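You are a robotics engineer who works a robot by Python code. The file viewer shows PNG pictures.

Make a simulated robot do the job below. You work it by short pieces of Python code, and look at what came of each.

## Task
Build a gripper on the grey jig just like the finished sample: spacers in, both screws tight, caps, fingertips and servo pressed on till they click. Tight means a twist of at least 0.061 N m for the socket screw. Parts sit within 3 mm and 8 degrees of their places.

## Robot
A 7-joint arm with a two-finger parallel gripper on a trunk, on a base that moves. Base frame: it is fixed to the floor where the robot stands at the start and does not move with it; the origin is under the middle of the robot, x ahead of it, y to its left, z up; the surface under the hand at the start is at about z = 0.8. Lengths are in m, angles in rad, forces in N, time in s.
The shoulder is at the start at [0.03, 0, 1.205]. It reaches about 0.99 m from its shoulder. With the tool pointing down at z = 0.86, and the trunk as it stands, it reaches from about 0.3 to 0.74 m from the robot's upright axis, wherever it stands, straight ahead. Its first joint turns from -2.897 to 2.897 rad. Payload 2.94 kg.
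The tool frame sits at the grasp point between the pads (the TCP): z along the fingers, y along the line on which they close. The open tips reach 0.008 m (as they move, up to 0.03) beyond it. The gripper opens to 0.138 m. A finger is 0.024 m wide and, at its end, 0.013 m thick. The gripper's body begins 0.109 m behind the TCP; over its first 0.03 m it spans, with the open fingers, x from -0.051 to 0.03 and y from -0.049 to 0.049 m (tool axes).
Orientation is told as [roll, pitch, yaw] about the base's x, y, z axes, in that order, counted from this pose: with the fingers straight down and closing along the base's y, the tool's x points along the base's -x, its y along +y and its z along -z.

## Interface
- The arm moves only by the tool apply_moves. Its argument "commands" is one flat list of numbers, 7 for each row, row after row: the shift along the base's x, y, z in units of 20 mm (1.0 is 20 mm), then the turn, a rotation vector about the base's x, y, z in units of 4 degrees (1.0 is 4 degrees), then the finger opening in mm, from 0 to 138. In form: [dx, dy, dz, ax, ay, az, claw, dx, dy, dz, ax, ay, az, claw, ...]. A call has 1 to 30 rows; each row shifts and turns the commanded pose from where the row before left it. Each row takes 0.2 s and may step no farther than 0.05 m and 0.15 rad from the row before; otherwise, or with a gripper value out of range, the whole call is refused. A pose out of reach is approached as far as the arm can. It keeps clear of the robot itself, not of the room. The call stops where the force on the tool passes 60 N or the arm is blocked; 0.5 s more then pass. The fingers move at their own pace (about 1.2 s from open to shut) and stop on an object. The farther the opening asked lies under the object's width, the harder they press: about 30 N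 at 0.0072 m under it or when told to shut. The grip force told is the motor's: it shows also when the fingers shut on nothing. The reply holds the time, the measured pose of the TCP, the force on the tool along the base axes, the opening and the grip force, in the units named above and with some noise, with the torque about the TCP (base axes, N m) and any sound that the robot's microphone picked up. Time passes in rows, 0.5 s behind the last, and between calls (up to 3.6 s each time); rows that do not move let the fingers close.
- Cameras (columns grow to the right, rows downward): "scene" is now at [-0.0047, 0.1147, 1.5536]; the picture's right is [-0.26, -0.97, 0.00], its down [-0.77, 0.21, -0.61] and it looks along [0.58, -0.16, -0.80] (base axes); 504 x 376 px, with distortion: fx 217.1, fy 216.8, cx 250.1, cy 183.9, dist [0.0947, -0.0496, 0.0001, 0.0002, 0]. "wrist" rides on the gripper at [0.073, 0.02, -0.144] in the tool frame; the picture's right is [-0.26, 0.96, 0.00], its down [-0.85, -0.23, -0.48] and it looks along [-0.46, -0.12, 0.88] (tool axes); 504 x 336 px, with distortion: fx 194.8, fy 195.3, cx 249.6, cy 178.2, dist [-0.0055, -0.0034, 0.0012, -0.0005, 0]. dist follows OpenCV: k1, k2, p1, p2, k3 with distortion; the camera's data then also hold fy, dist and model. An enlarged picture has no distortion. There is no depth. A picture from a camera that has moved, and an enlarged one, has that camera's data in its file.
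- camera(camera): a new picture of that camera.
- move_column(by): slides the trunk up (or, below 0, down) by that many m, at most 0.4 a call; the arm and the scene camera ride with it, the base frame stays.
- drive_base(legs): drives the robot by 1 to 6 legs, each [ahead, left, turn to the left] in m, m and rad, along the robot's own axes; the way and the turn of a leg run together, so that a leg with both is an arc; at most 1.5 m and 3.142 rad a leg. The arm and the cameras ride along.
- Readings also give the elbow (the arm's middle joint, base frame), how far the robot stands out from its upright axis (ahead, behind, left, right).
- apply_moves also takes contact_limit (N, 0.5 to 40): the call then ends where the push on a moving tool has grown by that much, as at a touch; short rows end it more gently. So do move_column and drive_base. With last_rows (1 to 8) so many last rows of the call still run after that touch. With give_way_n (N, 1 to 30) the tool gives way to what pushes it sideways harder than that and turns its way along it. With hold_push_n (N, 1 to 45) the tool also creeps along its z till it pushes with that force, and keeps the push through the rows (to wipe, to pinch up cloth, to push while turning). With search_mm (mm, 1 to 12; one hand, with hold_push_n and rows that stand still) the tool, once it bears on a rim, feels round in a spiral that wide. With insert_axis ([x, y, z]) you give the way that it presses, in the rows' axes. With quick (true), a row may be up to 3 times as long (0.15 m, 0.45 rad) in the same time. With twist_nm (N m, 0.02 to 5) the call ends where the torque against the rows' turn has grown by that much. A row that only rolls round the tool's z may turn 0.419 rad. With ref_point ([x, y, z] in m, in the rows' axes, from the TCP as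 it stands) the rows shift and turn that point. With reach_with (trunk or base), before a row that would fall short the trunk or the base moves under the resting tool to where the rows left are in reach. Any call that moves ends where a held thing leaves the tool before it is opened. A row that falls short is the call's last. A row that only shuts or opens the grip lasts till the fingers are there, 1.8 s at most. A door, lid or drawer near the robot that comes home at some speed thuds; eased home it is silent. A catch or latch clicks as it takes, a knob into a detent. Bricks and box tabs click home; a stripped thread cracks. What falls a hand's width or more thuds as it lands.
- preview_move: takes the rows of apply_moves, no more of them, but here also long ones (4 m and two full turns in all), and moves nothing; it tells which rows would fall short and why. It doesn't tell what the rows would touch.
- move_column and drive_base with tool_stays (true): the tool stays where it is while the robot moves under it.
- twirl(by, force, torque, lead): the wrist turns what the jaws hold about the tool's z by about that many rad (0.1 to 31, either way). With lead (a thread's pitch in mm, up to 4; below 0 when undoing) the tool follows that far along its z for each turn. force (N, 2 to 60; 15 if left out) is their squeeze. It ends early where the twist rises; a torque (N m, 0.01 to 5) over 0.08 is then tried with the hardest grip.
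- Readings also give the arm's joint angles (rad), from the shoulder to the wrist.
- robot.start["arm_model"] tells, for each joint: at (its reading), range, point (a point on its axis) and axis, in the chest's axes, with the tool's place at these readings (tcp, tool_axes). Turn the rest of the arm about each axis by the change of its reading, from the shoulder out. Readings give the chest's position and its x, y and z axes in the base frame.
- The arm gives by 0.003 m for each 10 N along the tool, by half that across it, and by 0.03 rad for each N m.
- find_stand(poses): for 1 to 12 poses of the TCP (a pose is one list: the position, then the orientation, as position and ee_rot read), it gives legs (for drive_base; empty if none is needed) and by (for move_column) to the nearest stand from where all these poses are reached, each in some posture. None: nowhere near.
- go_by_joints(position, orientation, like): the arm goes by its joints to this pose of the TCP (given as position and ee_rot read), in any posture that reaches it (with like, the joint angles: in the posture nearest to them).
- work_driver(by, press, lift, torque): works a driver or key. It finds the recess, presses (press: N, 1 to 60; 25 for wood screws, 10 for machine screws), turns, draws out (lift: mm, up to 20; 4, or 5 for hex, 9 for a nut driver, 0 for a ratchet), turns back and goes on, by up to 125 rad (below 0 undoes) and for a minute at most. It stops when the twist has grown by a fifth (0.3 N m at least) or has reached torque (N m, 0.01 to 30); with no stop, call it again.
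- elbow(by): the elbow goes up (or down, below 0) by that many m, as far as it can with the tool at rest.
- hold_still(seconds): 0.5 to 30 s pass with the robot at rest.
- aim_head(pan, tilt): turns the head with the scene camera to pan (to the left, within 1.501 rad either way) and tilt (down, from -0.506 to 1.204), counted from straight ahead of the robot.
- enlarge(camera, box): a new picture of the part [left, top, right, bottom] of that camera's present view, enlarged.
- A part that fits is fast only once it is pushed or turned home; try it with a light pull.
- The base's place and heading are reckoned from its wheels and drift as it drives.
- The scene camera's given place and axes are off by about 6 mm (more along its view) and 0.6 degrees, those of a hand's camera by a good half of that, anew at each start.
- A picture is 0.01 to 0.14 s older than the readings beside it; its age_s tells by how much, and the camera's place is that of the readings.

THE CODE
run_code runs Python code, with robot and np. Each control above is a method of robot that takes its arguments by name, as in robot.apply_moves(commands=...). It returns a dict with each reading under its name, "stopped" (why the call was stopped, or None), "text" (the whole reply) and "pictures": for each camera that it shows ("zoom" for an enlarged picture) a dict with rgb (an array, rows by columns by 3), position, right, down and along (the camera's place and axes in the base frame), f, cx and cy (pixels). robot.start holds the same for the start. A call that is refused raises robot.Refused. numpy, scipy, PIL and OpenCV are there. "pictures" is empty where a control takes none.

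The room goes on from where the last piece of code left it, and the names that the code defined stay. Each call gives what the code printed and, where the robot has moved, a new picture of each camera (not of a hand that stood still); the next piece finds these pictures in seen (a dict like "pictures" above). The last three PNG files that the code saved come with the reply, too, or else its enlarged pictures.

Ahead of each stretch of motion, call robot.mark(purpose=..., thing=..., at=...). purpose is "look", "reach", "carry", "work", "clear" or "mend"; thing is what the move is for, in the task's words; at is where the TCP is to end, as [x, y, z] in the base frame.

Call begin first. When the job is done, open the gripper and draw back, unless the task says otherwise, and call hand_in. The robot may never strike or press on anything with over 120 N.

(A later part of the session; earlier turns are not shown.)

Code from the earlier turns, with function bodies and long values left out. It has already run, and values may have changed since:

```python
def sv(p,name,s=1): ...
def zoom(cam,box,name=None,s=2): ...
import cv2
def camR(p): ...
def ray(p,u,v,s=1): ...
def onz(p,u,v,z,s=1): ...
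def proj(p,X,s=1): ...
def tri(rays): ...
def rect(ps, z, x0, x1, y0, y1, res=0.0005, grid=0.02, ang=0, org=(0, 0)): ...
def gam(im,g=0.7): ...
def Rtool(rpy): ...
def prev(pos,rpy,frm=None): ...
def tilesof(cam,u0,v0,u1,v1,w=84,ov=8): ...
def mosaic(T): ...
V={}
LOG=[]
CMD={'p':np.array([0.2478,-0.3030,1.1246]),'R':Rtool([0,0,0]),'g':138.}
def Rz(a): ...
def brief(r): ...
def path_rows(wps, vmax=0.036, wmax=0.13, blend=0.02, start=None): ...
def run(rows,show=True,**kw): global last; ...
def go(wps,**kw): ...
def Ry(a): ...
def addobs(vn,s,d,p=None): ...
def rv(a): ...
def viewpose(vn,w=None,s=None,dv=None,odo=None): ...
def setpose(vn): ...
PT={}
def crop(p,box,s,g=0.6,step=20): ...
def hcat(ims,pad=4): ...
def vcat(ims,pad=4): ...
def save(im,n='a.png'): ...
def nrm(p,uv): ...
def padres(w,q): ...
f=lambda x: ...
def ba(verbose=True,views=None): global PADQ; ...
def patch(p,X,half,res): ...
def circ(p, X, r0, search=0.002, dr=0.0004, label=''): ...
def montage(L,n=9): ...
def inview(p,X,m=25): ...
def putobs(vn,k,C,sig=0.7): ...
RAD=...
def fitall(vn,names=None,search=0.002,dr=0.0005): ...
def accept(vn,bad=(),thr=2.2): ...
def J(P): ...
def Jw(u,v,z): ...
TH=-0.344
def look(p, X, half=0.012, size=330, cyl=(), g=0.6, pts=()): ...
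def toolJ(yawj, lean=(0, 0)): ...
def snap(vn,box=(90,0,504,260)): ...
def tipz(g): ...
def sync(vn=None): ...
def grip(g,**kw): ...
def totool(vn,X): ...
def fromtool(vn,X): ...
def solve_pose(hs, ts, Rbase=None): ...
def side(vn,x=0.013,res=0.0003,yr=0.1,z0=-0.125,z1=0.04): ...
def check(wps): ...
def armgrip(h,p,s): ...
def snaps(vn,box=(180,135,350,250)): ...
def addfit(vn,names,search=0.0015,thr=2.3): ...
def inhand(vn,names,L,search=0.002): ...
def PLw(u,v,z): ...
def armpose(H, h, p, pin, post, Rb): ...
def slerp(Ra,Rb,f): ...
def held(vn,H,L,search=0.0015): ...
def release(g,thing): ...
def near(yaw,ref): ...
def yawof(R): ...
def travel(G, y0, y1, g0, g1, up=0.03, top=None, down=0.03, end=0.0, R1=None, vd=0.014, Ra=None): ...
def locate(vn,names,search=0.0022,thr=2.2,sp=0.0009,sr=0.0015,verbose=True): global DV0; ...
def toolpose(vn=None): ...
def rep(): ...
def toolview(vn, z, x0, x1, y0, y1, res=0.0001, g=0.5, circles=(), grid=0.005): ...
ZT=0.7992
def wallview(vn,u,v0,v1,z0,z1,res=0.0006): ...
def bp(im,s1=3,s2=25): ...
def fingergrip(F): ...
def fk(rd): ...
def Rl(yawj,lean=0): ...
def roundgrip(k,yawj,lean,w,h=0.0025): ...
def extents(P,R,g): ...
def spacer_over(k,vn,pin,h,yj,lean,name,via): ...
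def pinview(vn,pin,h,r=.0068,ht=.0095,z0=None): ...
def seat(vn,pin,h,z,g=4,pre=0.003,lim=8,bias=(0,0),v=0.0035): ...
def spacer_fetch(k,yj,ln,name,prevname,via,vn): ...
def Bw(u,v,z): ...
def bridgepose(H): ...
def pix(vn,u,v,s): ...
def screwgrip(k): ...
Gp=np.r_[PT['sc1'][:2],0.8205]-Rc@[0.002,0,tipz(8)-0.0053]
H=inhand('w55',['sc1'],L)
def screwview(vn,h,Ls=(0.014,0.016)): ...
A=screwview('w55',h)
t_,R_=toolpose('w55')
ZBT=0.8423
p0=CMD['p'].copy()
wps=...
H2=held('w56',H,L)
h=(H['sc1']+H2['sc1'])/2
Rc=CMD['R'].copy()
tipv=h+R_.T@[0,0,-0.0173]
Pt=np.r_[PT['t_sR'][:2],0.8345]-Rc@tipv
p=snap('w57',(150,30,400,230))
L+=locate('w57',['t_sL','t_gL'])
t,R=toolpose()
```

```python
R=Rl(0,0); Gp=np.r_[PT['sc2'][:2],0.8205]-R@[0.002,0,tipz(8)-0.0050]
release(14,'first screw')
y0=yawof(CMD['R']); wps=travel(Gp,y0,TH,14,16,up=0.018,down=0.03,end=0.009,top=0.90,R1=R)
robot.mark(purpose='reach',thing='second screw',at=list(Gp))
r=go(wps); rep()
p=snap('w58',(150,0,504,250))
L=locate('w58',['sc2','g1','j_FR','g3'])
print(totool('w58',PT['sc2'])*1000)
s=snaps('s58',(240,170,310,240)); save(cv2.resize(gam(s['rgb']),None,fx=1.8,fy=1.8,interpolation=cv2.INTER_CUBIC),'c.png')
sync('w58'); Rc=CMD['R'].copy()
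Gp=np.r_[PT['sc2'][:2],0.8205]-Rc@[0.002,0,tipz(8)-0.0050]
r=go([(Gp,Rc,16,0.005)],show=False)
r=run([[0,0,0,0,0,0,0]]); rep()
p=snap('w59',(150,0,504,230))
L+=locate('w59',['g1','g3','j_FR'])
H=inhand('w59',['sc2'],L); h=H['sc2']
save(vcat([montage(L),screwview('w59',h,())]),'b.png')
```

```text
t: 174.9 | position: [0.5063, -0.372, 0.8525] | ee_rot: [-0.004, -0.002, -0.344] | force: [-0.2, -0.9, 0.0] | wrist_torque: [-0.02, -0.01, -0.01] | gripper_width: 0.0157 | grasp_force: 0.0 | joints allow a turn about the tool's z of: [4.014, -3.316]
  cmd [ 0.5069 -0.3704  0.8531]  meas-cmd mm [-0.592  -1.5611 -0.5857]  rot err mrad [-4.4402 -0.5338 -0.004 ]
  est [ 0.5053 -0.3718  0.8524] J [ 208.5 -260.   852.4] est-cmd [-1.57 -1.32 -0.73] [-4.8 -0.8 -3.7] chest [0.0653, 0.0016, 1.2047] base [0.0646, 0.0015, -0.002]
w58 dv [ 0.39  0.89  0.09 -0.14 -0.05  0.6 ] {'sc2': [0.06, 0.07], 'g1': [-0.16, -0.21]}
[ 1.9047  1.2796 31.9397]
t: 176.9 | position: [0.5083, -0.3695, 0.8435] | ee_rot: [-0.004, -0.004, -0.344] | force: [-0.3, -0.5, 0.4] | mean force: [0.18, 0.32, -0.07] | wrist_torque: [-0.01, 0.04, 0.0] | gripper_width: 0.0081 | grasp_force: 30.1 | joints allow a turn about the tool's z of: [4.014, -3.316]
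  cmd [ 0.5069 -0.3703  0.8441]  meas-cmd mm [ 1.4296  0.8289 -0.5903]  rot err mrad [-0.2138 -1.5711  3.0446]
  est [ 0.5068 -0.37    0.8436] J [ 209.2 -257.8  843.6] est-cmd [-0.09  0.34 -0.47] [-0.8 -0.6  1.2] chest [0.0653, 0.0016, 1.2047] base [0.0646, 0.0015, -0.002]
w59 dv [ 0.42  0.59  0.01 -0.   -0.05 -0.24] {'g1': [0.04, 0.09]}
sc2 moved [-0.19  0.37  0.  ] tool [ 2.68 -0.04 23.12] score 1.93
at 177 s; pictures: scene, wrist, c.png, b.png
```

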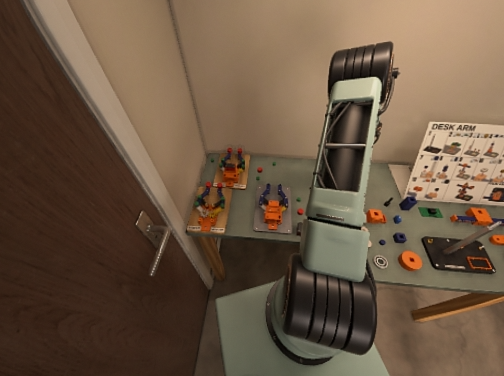

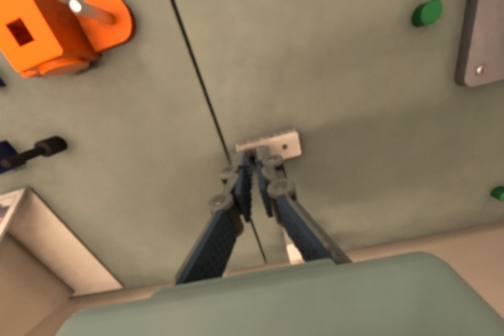

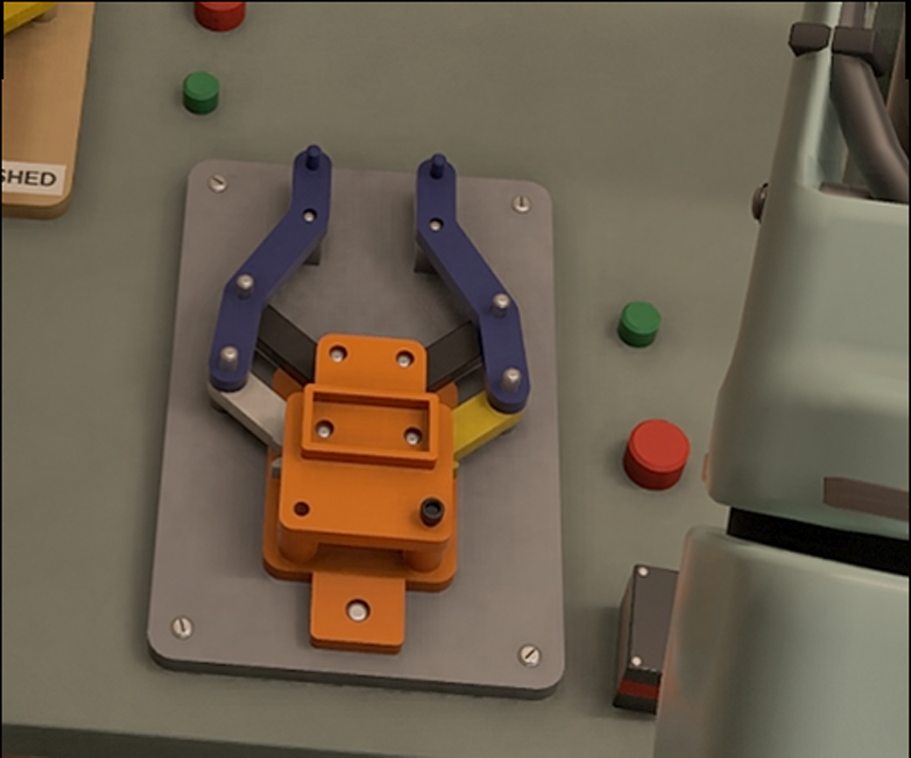

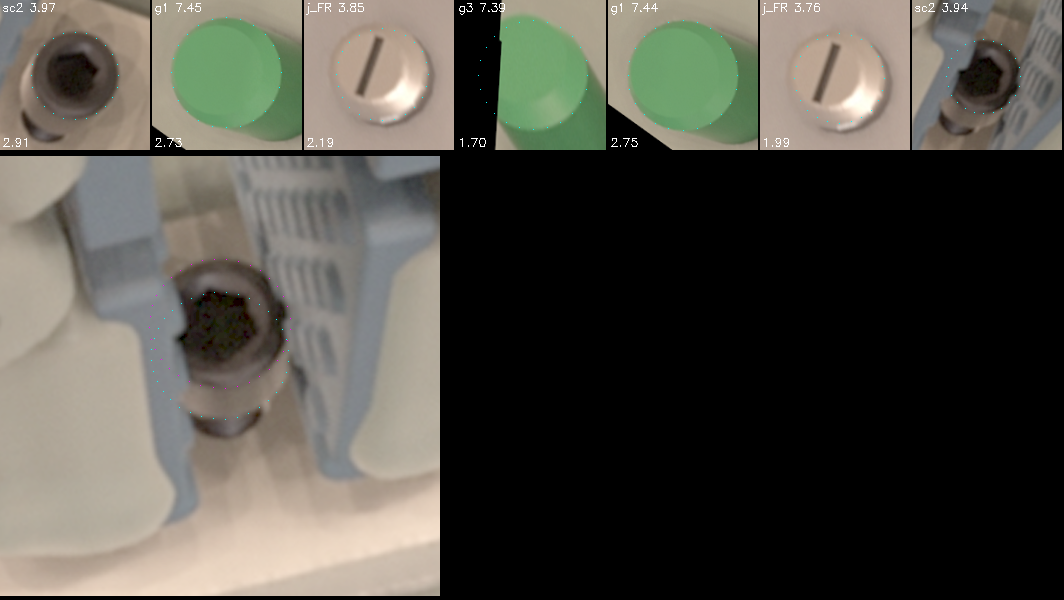

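```python
t_,R_=toolpose('w59'); sync('w59')
Pt=np.r_[PT['t_sL'][:2],0.8431+0.0173+0.005]-R_@h
robot.mark(purpose='carry',thing='second screw',at=list(Pt-[0,0,0.014]))
p0=CMD['p'].copy()
wps=[(p0+[0,0,0.014],R_,0,0.008),(p0+[0,0,0.04],R_,0,0.02),(p0*0.6+Pt*0.4+[0,0,0.05],R_,0),(Pt+[0.004,-0.010,0.022],R_,0,0.03),(Pt+[0,0,0.01],R_,0,0.015),(Pt,R_,0,0.008)]
r=go(wps); rep()
p=snap('w60',(100,0,450,250)); sv(p,'a.png',0.6)
L=locate('w60',['t_sL','t_gR','t_lR','t_lL','t_gL'])
H2=held('w60',H,L); print(J(PT['t_sL'])*1000)
PT['h_R']=np.r_[PT['t_sR'][:2],0.8505]; RAD['h_R']=4.0
C,r_,s,vis=circ(V['w60'],PT['h_R'],.004,.002,.0002); L.append(vis); print('first screw head',J(C)*1000,s)
save(vcat([montage(L),hcat([screwview('w60',h,(0.0125,)),look(V['w60'],PT['h_R']-[0,0,.004],.013,440,[(*PT['t_sR'][:2],.8457,.8505,.004),(*PT['t_sR'][:2],.8431,.8431,.0028)],g=0.45)])]),'b.png')
```

```text
t: 180.9 | position: [0.4287, -0.0441, 0.8877] | ee_rot: [-0.004, -0.004, -0.346] | force: [-0.1, -0.5, 0.0] | wrist_torque: [0.02, -0.02, 0.01] | gripper_width: 0.0081 | grasp_force: 29.6 | joints allow a turn about the tool's z of: [3.84, -4.363]
  cmd [ 0.4281 -0.0443  0.8885]  meas-cmd mm [ 0.5676  0.1696 -0.8248]  rot err mrad [ 0.5445 -0.9426  0.0462]
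  est [ 0.4286 -0.0438  0.8883] J [ 25.6  22.9 888.3] est-cmd [ 0.46  0.48 -0.19] [ 0.9 -1.4  0.2] chest [0.0652, 0.0015, 1.2048] base [0.0646, 0.0015, -0.002]
w60 dv [-0.38  0.33  0.06 -0.1  -0.06  0.06] {'t_lL': [0.06, 0.09], 't_gL': [-0.08, -0.1]}
sc2 slip [ 0.04  0.04 -0.  ] J [ 22.6   22.34 865.27] 1.99
[ 22.7308  22.1611 843.1   ]
first screw head [ 23.0849 -21.866  850.5   ] 3.2339874954658803
at 181 s; pictures: scene, wrist, a.png, b.png
```

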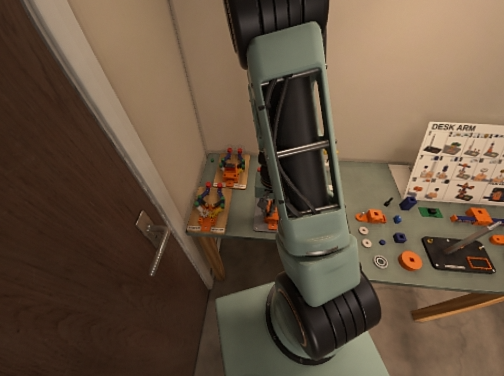

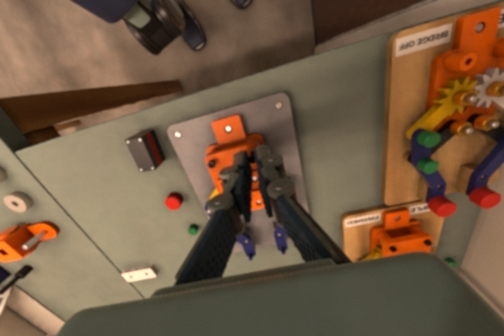

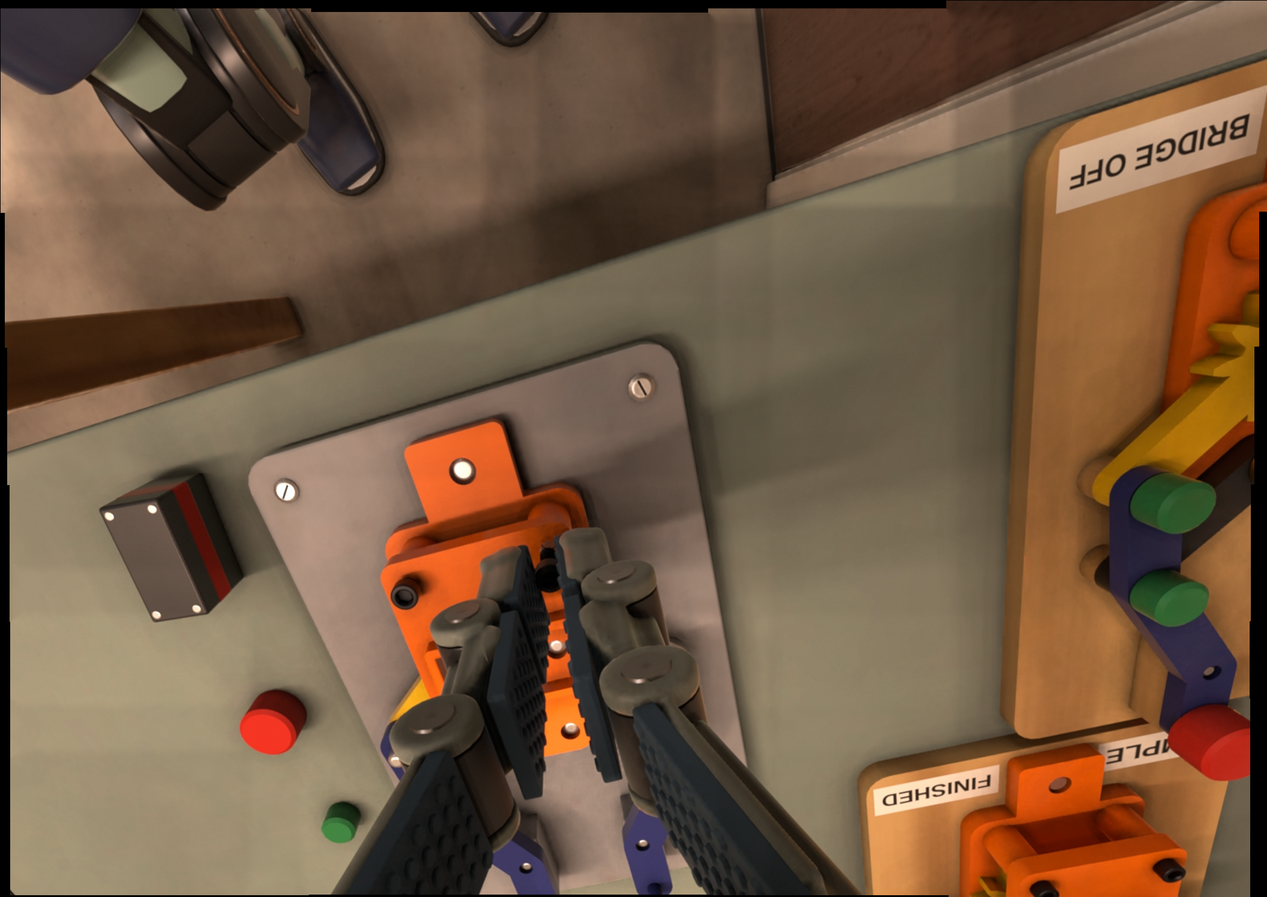

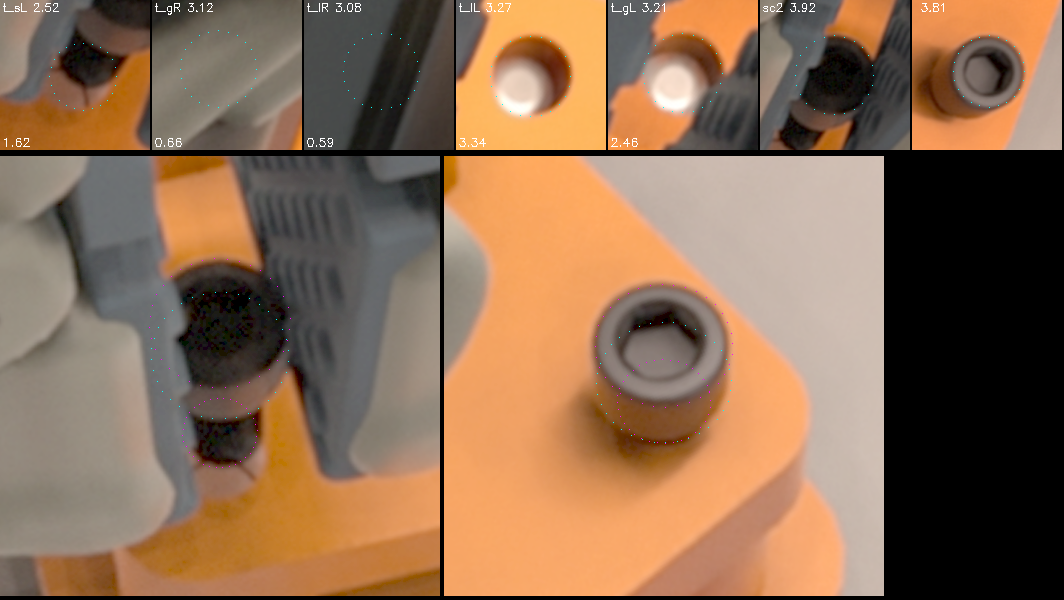

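```python
sync('w60'); Rc=CMD['R'].copy(); tipv=h+R_.T@[0,0,-0.0168]
Pt=np.r_[PT['t_sL'][:2],0.8505-0.0168]-Rc@tipv
r=go([(np.r_[Pt[:2],CMD['p'][2]-0.002],Rc,0,0.002),(Pt,Rc,0,0.0022)],contact_limit=5); rep()
p=snap('w61',(150,30,400,230)); sv(p,'a.png',0.6)
L=locate('w61',['t_lL','t_gL'])
print(J(fromtool('w61',h))*1000); held('w61',{'sc2':h},L)
# key
K=PT['key_h']; print(J(K)*1000)
def boxdraw(vn,c,dim,yaw,X,half,size=420):
    pts=[]
    for sx in(-1,1):
        for sy in(-1,1):
            for sz in(-1,1): pts.append(c+Rz(yaw)@(np.array([sx,sy,sz])*dim/2))
    return look(V[vn],X,half,size,pts=pts,cyl=[(K[0],K[1],K[2],c[2]-dim[2]/2,0.002)])
kc=np.r_[K[:2],0.899]; kd=np.array([0.014,0.056,0.016])
save(vcat([hcat([boxdraw(v,kc,kd,TH,np.r_[K[:2],0.89],0.036) for v in('w7','w8','w32')]),hcat([boxdraw(v,kc,kd,TH,np.r_[K[:2],0.89],0.036) for v in('s1','w1','w2')])]),'b.png')
save(hcat([look(V[v],np.r_[K[:2],0.825],.035,420,[(K[0],K[1],ZT,K[2],0.0025)]) for v in('w7','w1','s1')]),'c.png')
```

```text
t: 182.9 | position: [0.4295, -0.0442, 0.8746] | ee_rot: [-0.003, -0.004, -0.344] | force: [-0.5, 0.5, -0.7] | wrist_torque: [0.02, -0.06, 0.01] | gripper_width: 0.0081 | grasp_force: 29.5 | joints allow a turn about the tool's z of: [4.014, -4.363]
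  cmd [ 0.4281 -0.0443  0.8736]  meas-cmd mm [1.4263 0.1011 0.9721]  rot err mrad [0.6805 0.1938 1.7845]
  est [ 0.4282 -0.0446  0.8743] J [ 25.6  22.  874.3] est-cmd [ 0.17 -0.29  0.63] [ 1.   0.1 -1.7] chest [0.0652, 0.0016, 1.2048] base [0.0646, 0.0015, -0.002]
w61 dv [-0.05  0.94  0.12 -0.06 -0.19  0.15] {'t_lL': [0.07, 0.13], 't_gL': [-0.05, -0.13]}
[ 22.8794  22.3954 851.2485]
sc2 slip [ 0.03  0.01 -0.  ] J [ 22.85  22.41 851.25] 1.84
[ 326.4083 -230.2757  836.8288]
at 183 s; pictures: scene, wrist, a.png, b.png, c.png
```

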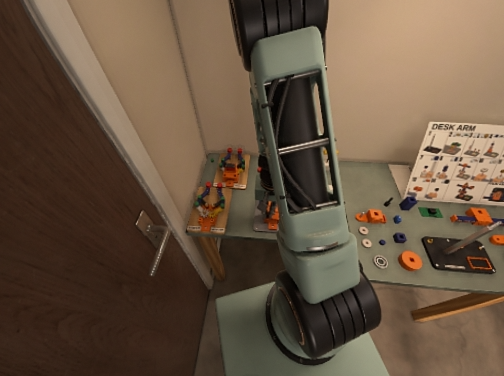

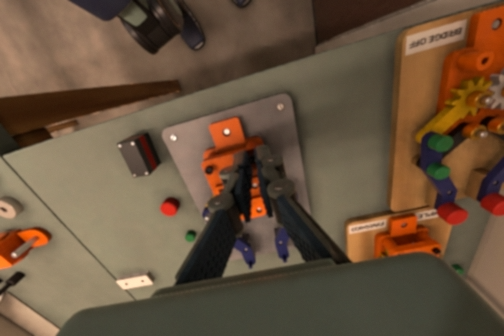

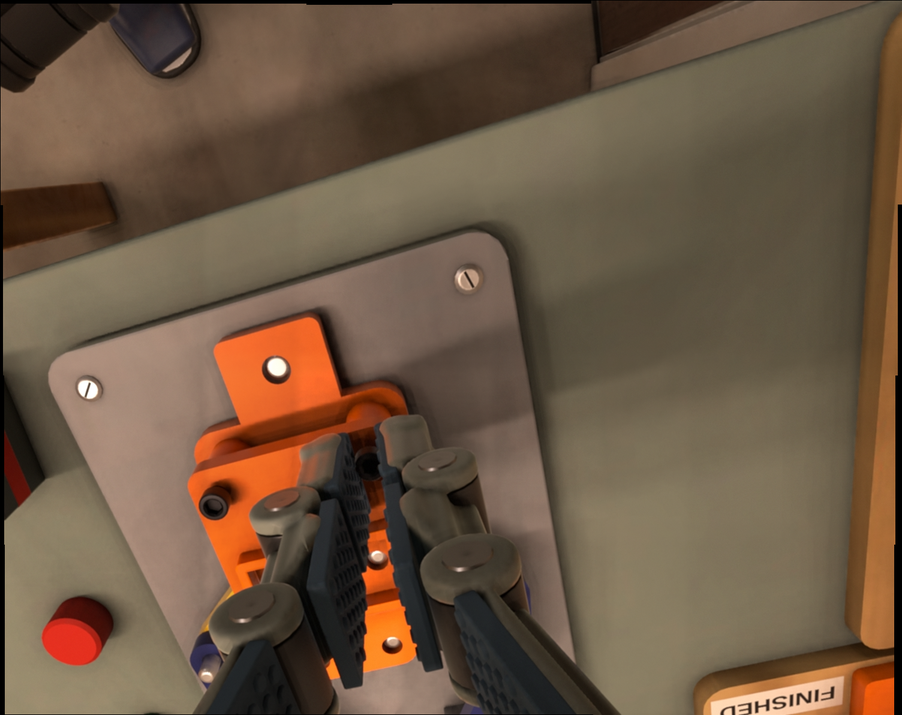

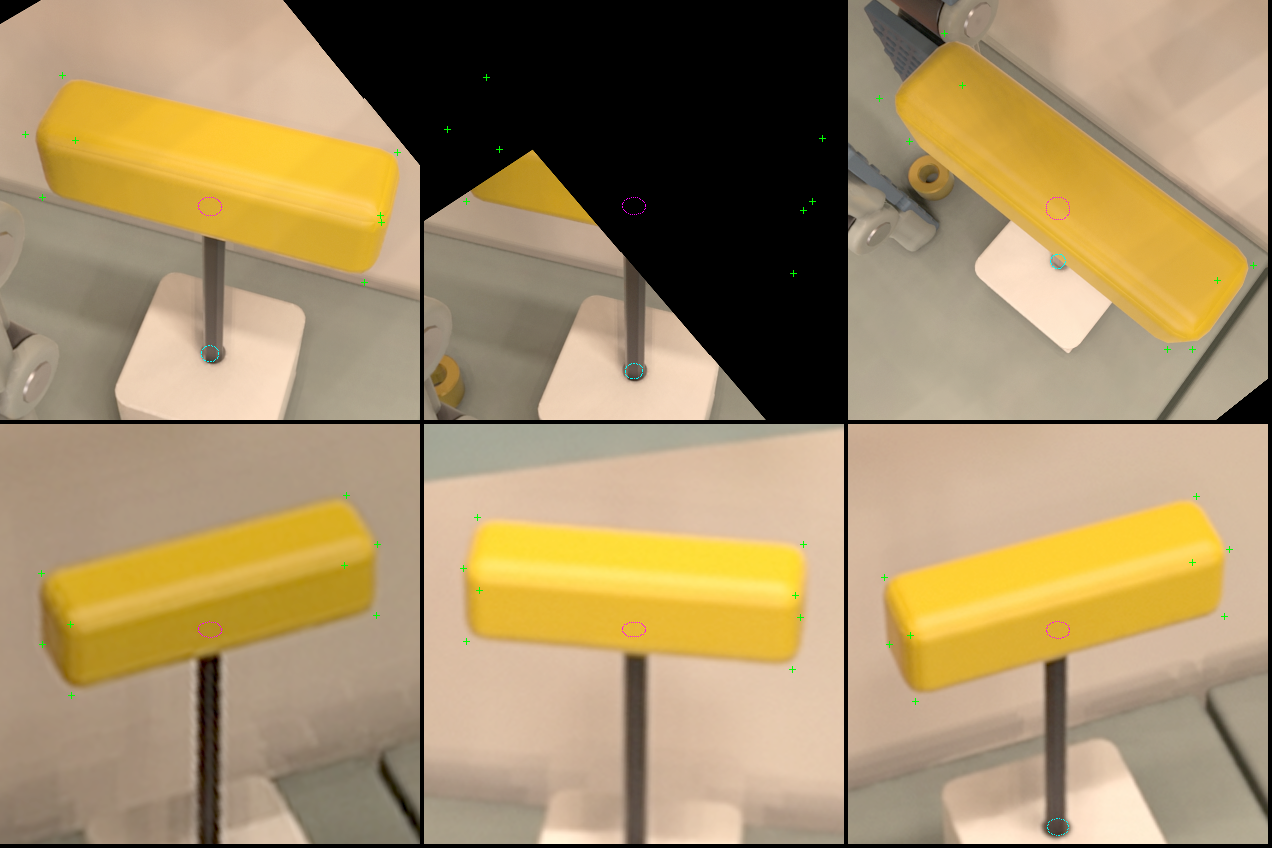

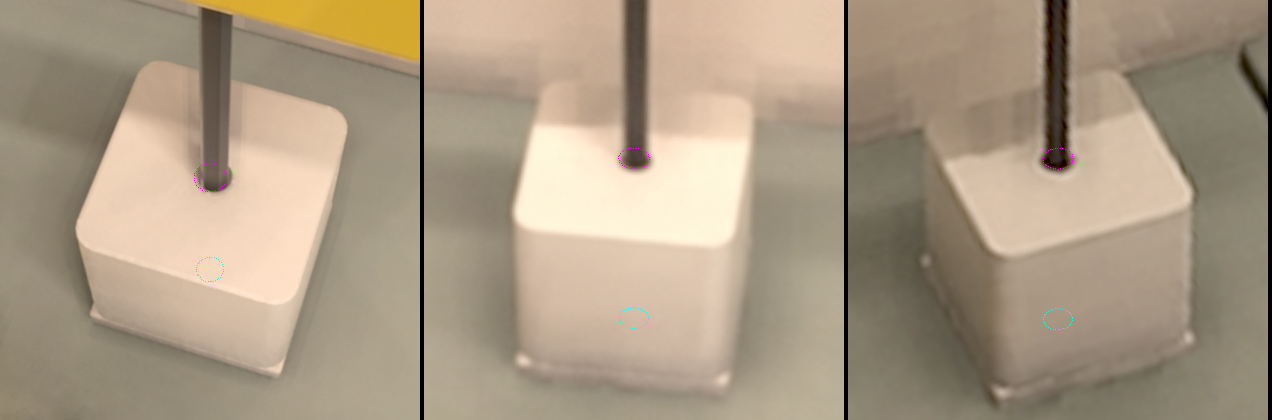

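```python
rs=[];L=[]
for v in('w7','w8','w2','w1','s1'):
    C,r_,s,vis=circ(V[v],PT['key_h'],.0026,.0015,.0003,v); L.append(vis); rs.append((V[v]['position'],(C-V[v]['position'])/np.linalg.norm(C-V[v]['position'])))
X,e_=tri(rs); print(J(X)*1000,e_); PT['key_h']=X; RAD['key_h']=2.6
R=Rl(90,0); Gk=np.r_[X[:2],0.886]-R[:,2]*tipz(14); print(J(Gk),extents(Gk,R,24))
release(14,'second screw')
y0=yawof(CMD['R']); p0=CMD['p'].copy(); Rc=CMD['R'].copy()
wps=[(p0+[0,0,0.02],Rc,14,0.018),(Jw(.06,-.01,.93),slerp(Rc,R,.15),18),(Jw(.24,-.18,.965),slerp(Rc,R,.92),24),(Jw(.31,-.225,.958),R,24,0.025),(Gk+[0,0,0.03],R,24,0.015)]
robot.mark(purpose='reach',thing='hex key',at=list(Gk))
r=go(wps); rep()
p=snap('w62',(90,0,504,250)); sv(p,'a.png',0.55)
L+=locate('w62',['g1','r1','j_FR','t_gR','t_lR'])
save(vcat([montage(L),hcat([toolview('w62',totool('w62',np.r_[X[:2],z_])[2],-0.035,0.035,-0.018,0.018,0.00012) for z_ in(.907,.9045)])]),'b.png'); print(totool('w62',np.r_[X[:2],.907])*1000)
```

```text
[ 327.5204 -230.4027  835.3319] [np.float64(0.23), np.float64(0.31), np.float64(0.05), np.float64(0.03), np.float64(0.2)]
[ 0.3275 -0.2304  0.9151] [ 0.3793 -0.1785]
t: 188.0 | position: [0.6276, -0.384, 0.9454] | ee_rot: [0.002, 0.002, 1.228] | force: [0.1, 0.3, 0.2] | wrist_torque: [-0.02, 0.02, 0.01] | gripper_width: 0.0241 | grasp_force: 0.0 | joints allow a turn about the tool's z of: [5.236, -1.396]
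  cmd [ 0.6274 -0.3841  0.9451]  meas-cmd mm [0.2137 0.0832 0.2697]  rot err mrad [-1.2099  2.5566  1.2017]
  est [ 0.6276 -0.3837  0.9461] J [ 327.6 -230.   946.1] est-cmd [0.22 0.35 0.93] [-2.1  0.4  3.2] chest [0.0654, 0.0015, 1.2048] base [0.0645, 0.0015, -0.002]
w62 dv [-0.34 -0.69  0.43  1.89  0.57  1.07] {'g1': [-0.1, -0.49], 'r1': [-0.5, -0.28], 'j_FR': [-0.6, -0.27], 't_lR': [0.22, 0.2]}
[-1.0307  0.2897 39.4882]
at 188 s; pictures: scene, wrist, a.png, b.png
```

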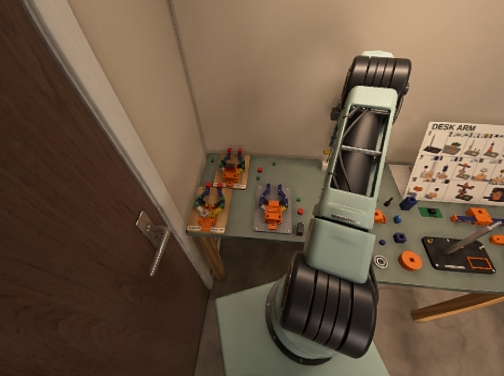

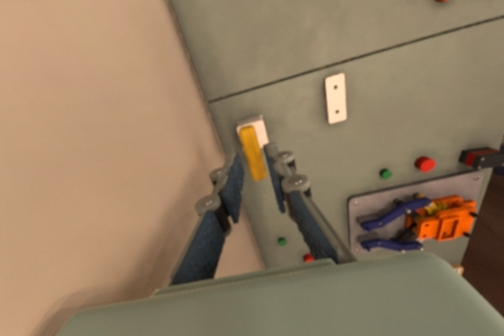

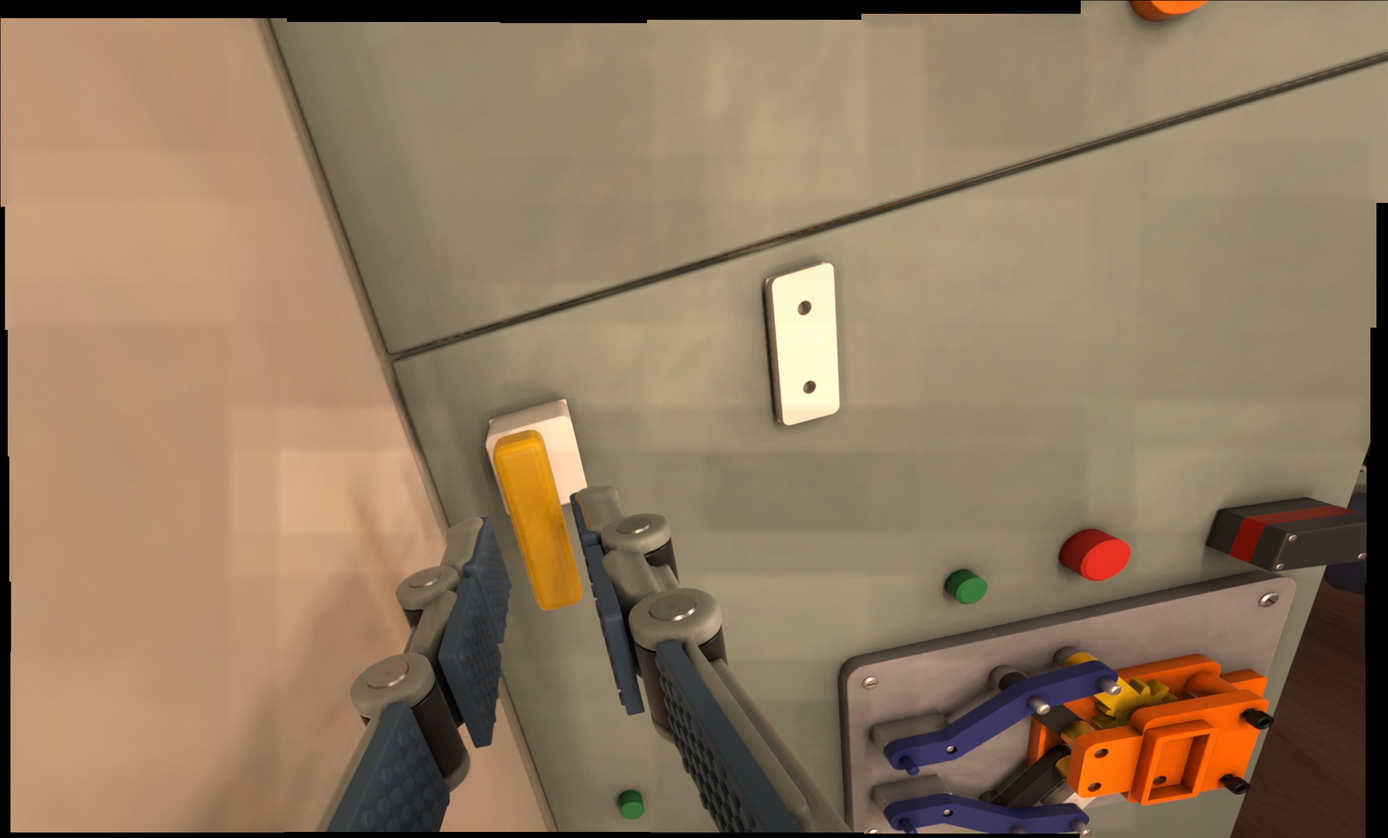

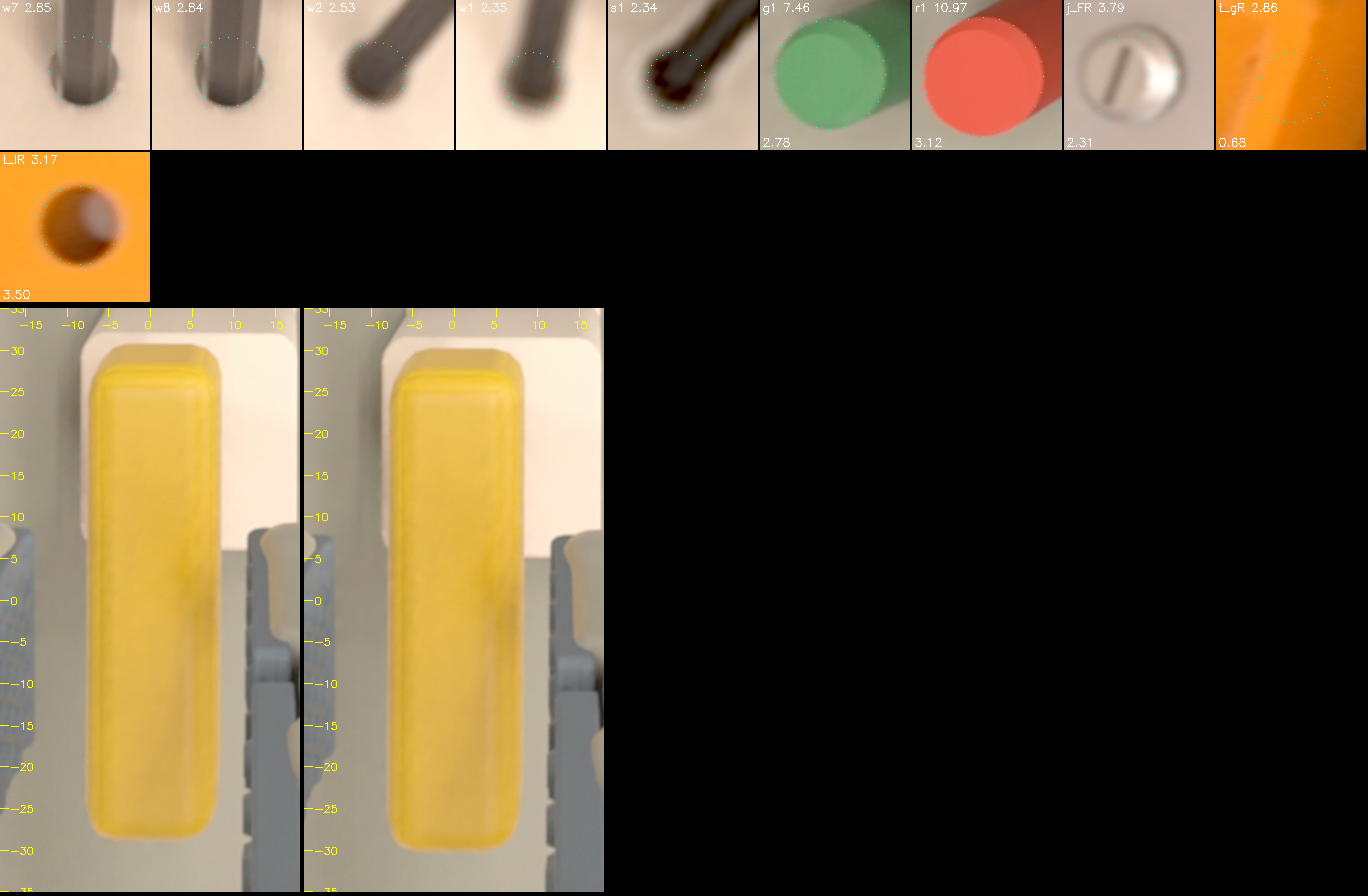

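```python
Kc=fromtool('w62',[-0.0008,0.0002,0.0395]); print(J(Kc)*1000)
Kc=(Kc+np.r_[PT['key_h'][:2],Kc[2]])/2
sync('w62'); Rk=Rz(0.004)@Rl(90,0)
Gk=np.r_[Kc[:2],0.886]-Rk[:,2]*tipz(14)
r=go([(Gk,Rk,23,0.01)],show=False)
r=run([[0,0,0,0,0,0,0]]); rep()
p=snap('w63',(90,0,504,250)); sv(p,'a.png',0.55)
L=locate('w63',['g1','r1','j_FR','t_lR'])
print('hole in tool',totool('w63',PT['key_h'])*1000,'handle top',totool('w63',np.r_[PT['key_h'][:2],.907])*1000)
save(hcat([toolview('w63',totool('w63',np.r_[X[:2],.907])[2],-0.035,0.04,-0.018,0.018,0.00012),toolview('w63',totool('w63',PT['key_h'])[2],-0.025,0.025,-0.025,0.025,0.0001,circles=[(*totool('w63',PT['key_h'])[:2],.00285)])]),'b.png')
```

```text
[ 327.6111 -230.6329  906.9883]
t: 190.4 | position: [0.6279, -0.3839, 0.9156] | ee_rot: [0.001, 0.002, 1.228] | force: [-0.6, 0.2, -0.3] | mean force: [0.08, -0.05, 0.31] | wrist_torque: [0.01, -0.01, -0.03] | gripper_width: 0.0159 | grasp_force: 30.4 | joints allow a turn about the tool's z of: [5.236, -1.396]
  cmd [ 0.6274 -0.3842  0.9151]  meas-cmd mm [0.5099 0.3069 0.4697]  rot err mrad [-1.5498  1.6119 -2.7973]
  est [ 0.6262 -0.3844  0.9148] J [ 326.5 -231.1  914.8] est-cmd [-1.22 -0.17 -0.29] [-2.5  0.8 -2.7] chest [0.0653, 0.0016, 1.2048] base [0.0646, 0.0015, -0.002]
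w63 dv [ 0.46 -0.25  0.47  2.87  0.    0.63] {'g1': [-0.18, -0.27], 'r1': [-0.81, -0.14], 'j_FR': [-0.41, -0.07], 't_lR': [0.24, 0.13]}
hole in tool [-0.7029 -0.3974 79.9765] handle top [-0.7055 -0.3358  8.3083]
at 190 s; pictures: scene, wrist, a.png, b.png
```

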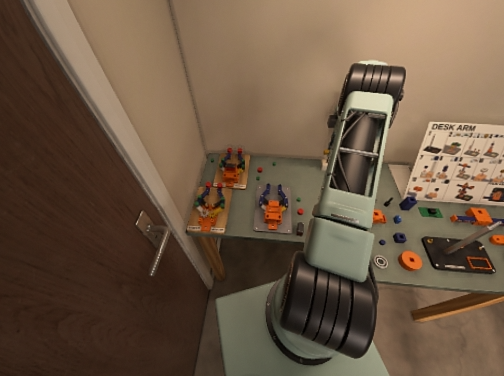

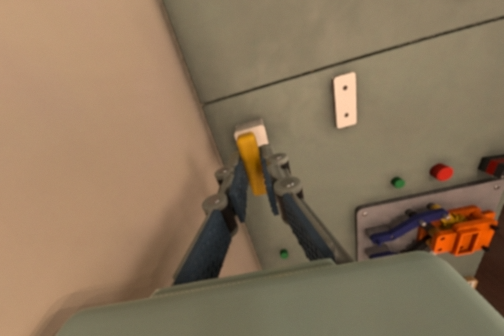

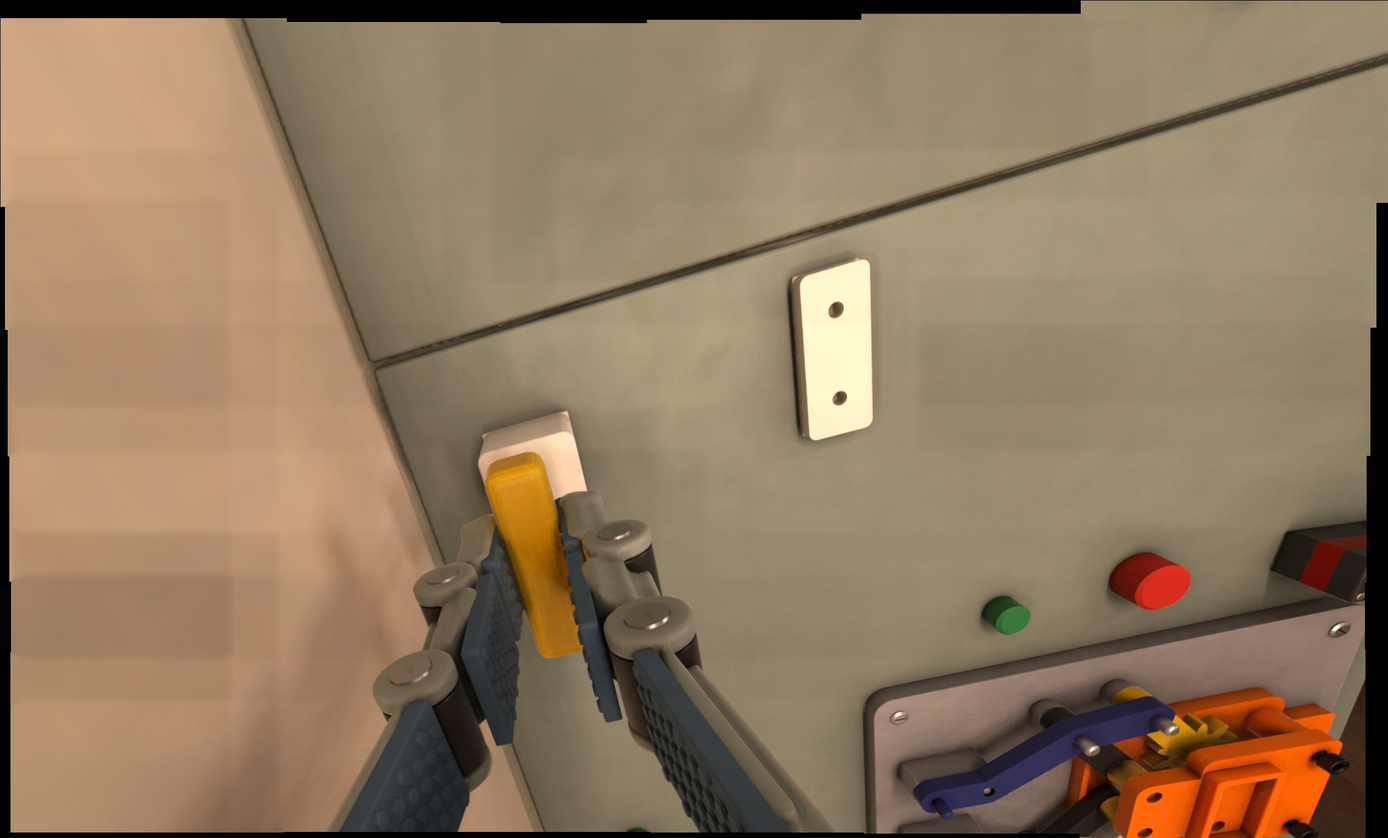

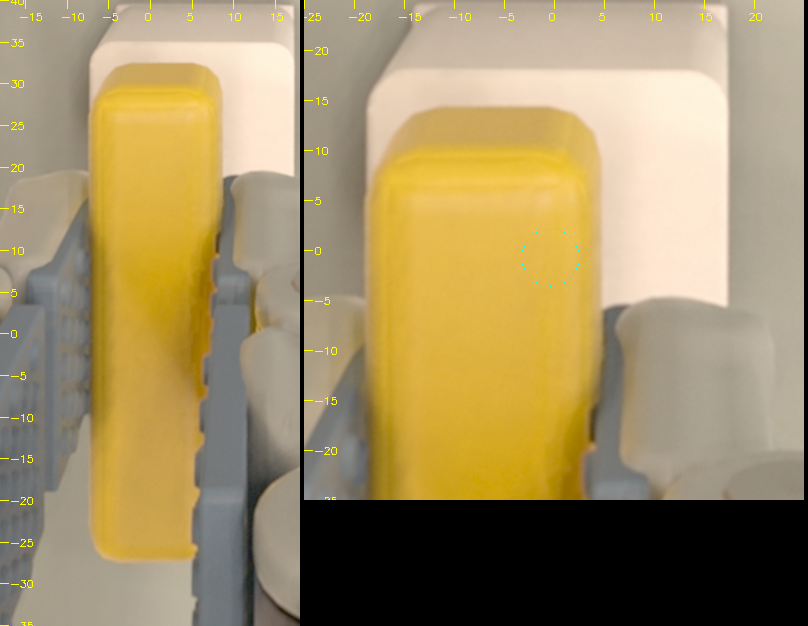

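```python
print(CMD)
print({k:(np.round(J(v)*1000,1)) for k,v in PT.items()})
print(LOG[-1]['text'] if isinstance(LOG[-1],dict) else LOG[-1])
```

```text
{'p': array([ 0.6274, -0.3842,  0.9151]), 'R': array([[-0.3335, -0.9428,  0.    ],
       [-0.9428,  0.3335, -0.    ],
       [ 0.    ,  0.    , -1.    ]]), 'g': 0}
{'A_h': array([ 197.3, -154. ,  807.2]), 'A_p': array([ 179.5, -111.4,  821.2]), 'B_h': array([327.2,  36.9, 807.2]), 'B_p': array([335.5,  82.7, 821.2]), 'FB_1': array([  28.9, -243.4,  806.9]), 'FB_2': array([  19.2, -212.7,  806.9]), 'FB_3': array([ -10.8, -179.9,  806.8]), 'b_bL': array([273.9, -85.4, 825.1]), 'b_bR': array([ 270.4, -129.1,  825. ]), 'b_gL': array([303.8, -94.1, 831.7]), 'b_gR': array([ 301.3, -125. ,  831.7]), 'b_h1': array([ 249.3, -105.3,  807.1]), 'b_h2': array([ 322.1, -111.1,  807.1]), 'b_lL': array([ 334.1, -100.4,  831.7]), 'b_lR': array([ 333.2, -124.4,  831.7]), 'br_l1': array([ 121.1, -156.6,  807.1]), 'br_l2': array([  97.5, -160.7,  807.1]), 'br_s1': array([ 142. , -218.9,  807.1]), 'br_s2': array([  98.7, -226.4,  807.1]), 'f_h': array([184. , 189.6, 817.1]), 'g1': array([ 135.7, -104.8,  809.3]), 'g2': array([235.3,  69.7, 809.3]), 'j_FL': array([186. ,  59.4, 809.5]), 'j_FR': array([185.9, -60.3, 809.5]), 'j_kL': array([156. ,  23.7, 831. ]), 'j_kR': array([156. , -24.3, 831. ]), 'j_pFR': array([117.9, -47.3, 816.3]), 'key_h': array([ 327.5, -230.4,  835.3]), 'r2': array([284.3,  64.9, 813.2]), 's_h': array([-26.7, 248. , 816.9]), 'sp1': array([ 325.5, -173.9,  808.7]), 'w_h': array([276.7,   6.3, 807.1]), 'w_p': array([236.5, -16.4, 821.2]), 'y_h': array([ 271.7, -220.9,  807.1]), 'y_p': array([ 280. , -175.5,  821.1]), 'j_NL': array([ -7.8,  59.9, 809.5]), 'j_NR': array([ -7.8, -60.1, 809.5]), 'j_pFL': array([117.9,  46.8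, 816.2]), 'j_pNL': array([ 86. ,  50.4, 816.3]), 'j_pNR': array([ 85.9, -50.7, 816.2]), 'g3': array([329.1,   0.4, 809.3]), 'g4': array([325.8, 294.6, 809.3]), 'r1': array([  77.5, -108. ,  813.2]), 'sp2': array([228.8, 297.2, 808.7]), 'sp3': array([285. , 295.6, 808.7]), 'sp4': array([196.3, 288.9, 808.7]), 'FA_1': array([104.6, 114.5, 806.9]), 'FA_2': array([ 73.1, 121. , 806.9]), 'FA_3': array([ 37.5, 147.5, 806.9]), 'br_g1': array([ 130. , -187.5,  807.1]), 'p_h1': array([ -0.1,  -0.1, 815.8]), 'p_h2': array([ 73.2,  -0.4, 815.8]), 'p_bL': array([ 23.1,  21.9, 834. ]), 'p_bR': array([ 23. , -22.3, 834. ]), 'p_gL': array([ 56.2,  15.2, 839.5]), 'p_gR': array([ 56. , -16. , 839.5]), 'p_lL': array([ 88.3,  11.6, 839.5]), 'p_lR': array([ 88.2, -12.6, 839.5]), 'a_w': array([ 86.1,  50.3, 839.7]), 'a_y': array([ 86.1, -51.3, 839.7]), 'a_L': array([118.6,  46.7, 839.7]), 'a_R': array([118.3, -47.5, 839.7]), 'br_g2': array([  99.4, -192.8,  807.1]), 't_sR': array([ 22.7, -21.8, 843.1]), 't_sL': array([ 22.7,  22.2, 843.1]), 't_lR': array([ 87.5, -11.9, 843.1]), 't_lL': array([ 87.6,  12. , 843.1]), 't_gR': array([ 55.5, -15.5, 843.1]), 't_gL': array([ 55.6,  15.6, 843.1]), 'sc1': array([ 207.6, -226.3,  820.5]), 'sc2': array([ 207.5, -258.2,  820.5]), 'h_R': array([ 22.7, -21.8, 850.5])}
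t: 190.4
position: [0.6279, -0.3839, 0.9156]
ee_rot: [0.001, 0.002, 1.228]
force: [-0.6, 0.2, -0.3]
mean force: [0.08, -0.05, 0.31]
wrist_torque: [0.01, -0.01, -0.03]
gripper_width: 0.0159
grasp_force: 30.4
joint angles: [0.59, 1.11, -0.072, 0.993, 0.072, 1.04, -1.887]
elbow: [0.3739, -0.1919, 1.3366]
joints allow a turn about the tool's z of: [5.236, -1.396]
trunk travel left (down, up): [-0.425, 0.029]
robot x, y, heading: [0.0646, 0.0015, -0.002]
stands out: [0.618, 0.283, 0.283, 0.469]
chest position: [0.0653, 0.0016, 1.2048]
chest axes: [[1.0, -0.0005, 0.0], [0.0005, 1.0, 0.0], [0.0, 0.0, 1.0]]
head pan, tilt: [-0.264, 0.92]
at 190 s; pictures: none, as the robot has not moved
```

```python
KEY0=dict(p=CMD['p'].copy(),R=CMD['R'].copy()); KEY0['est']=toolpose('w63'); print(KEY0)
a=robot.camera(camera='scene')['pictures']['scene']; b=robot.camera(camera='wrist')['pictures']['wrist']
sv(a,'a.png',2); sv(b,'b.png',2)
print(proj(V['s58'],PT['key_h']), proj(V['s58'],PT['t_sR']))
```

```text
{'p': array([ 0.6274, -0.3842,  0.9151]), 'R': array([[-0.3335, -0.9428,  0.    ],
       [-0.9428,  0.3335, -0.    ],
       [ 0.    ,  0.    , -1.    ]]), 'est': (array([ 0.6268, -0.3846,  0.9153]), array([[-0.3355, -0.9421, -0.0008],
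       [-0.9421,  0.3355,  0.0003],
       [-0.    ,  0.0009, -1.    ]]))}
[518.3339 -42.5726] [238.23   288.7215]
at 190 s; pictures: a.png, b.png
```

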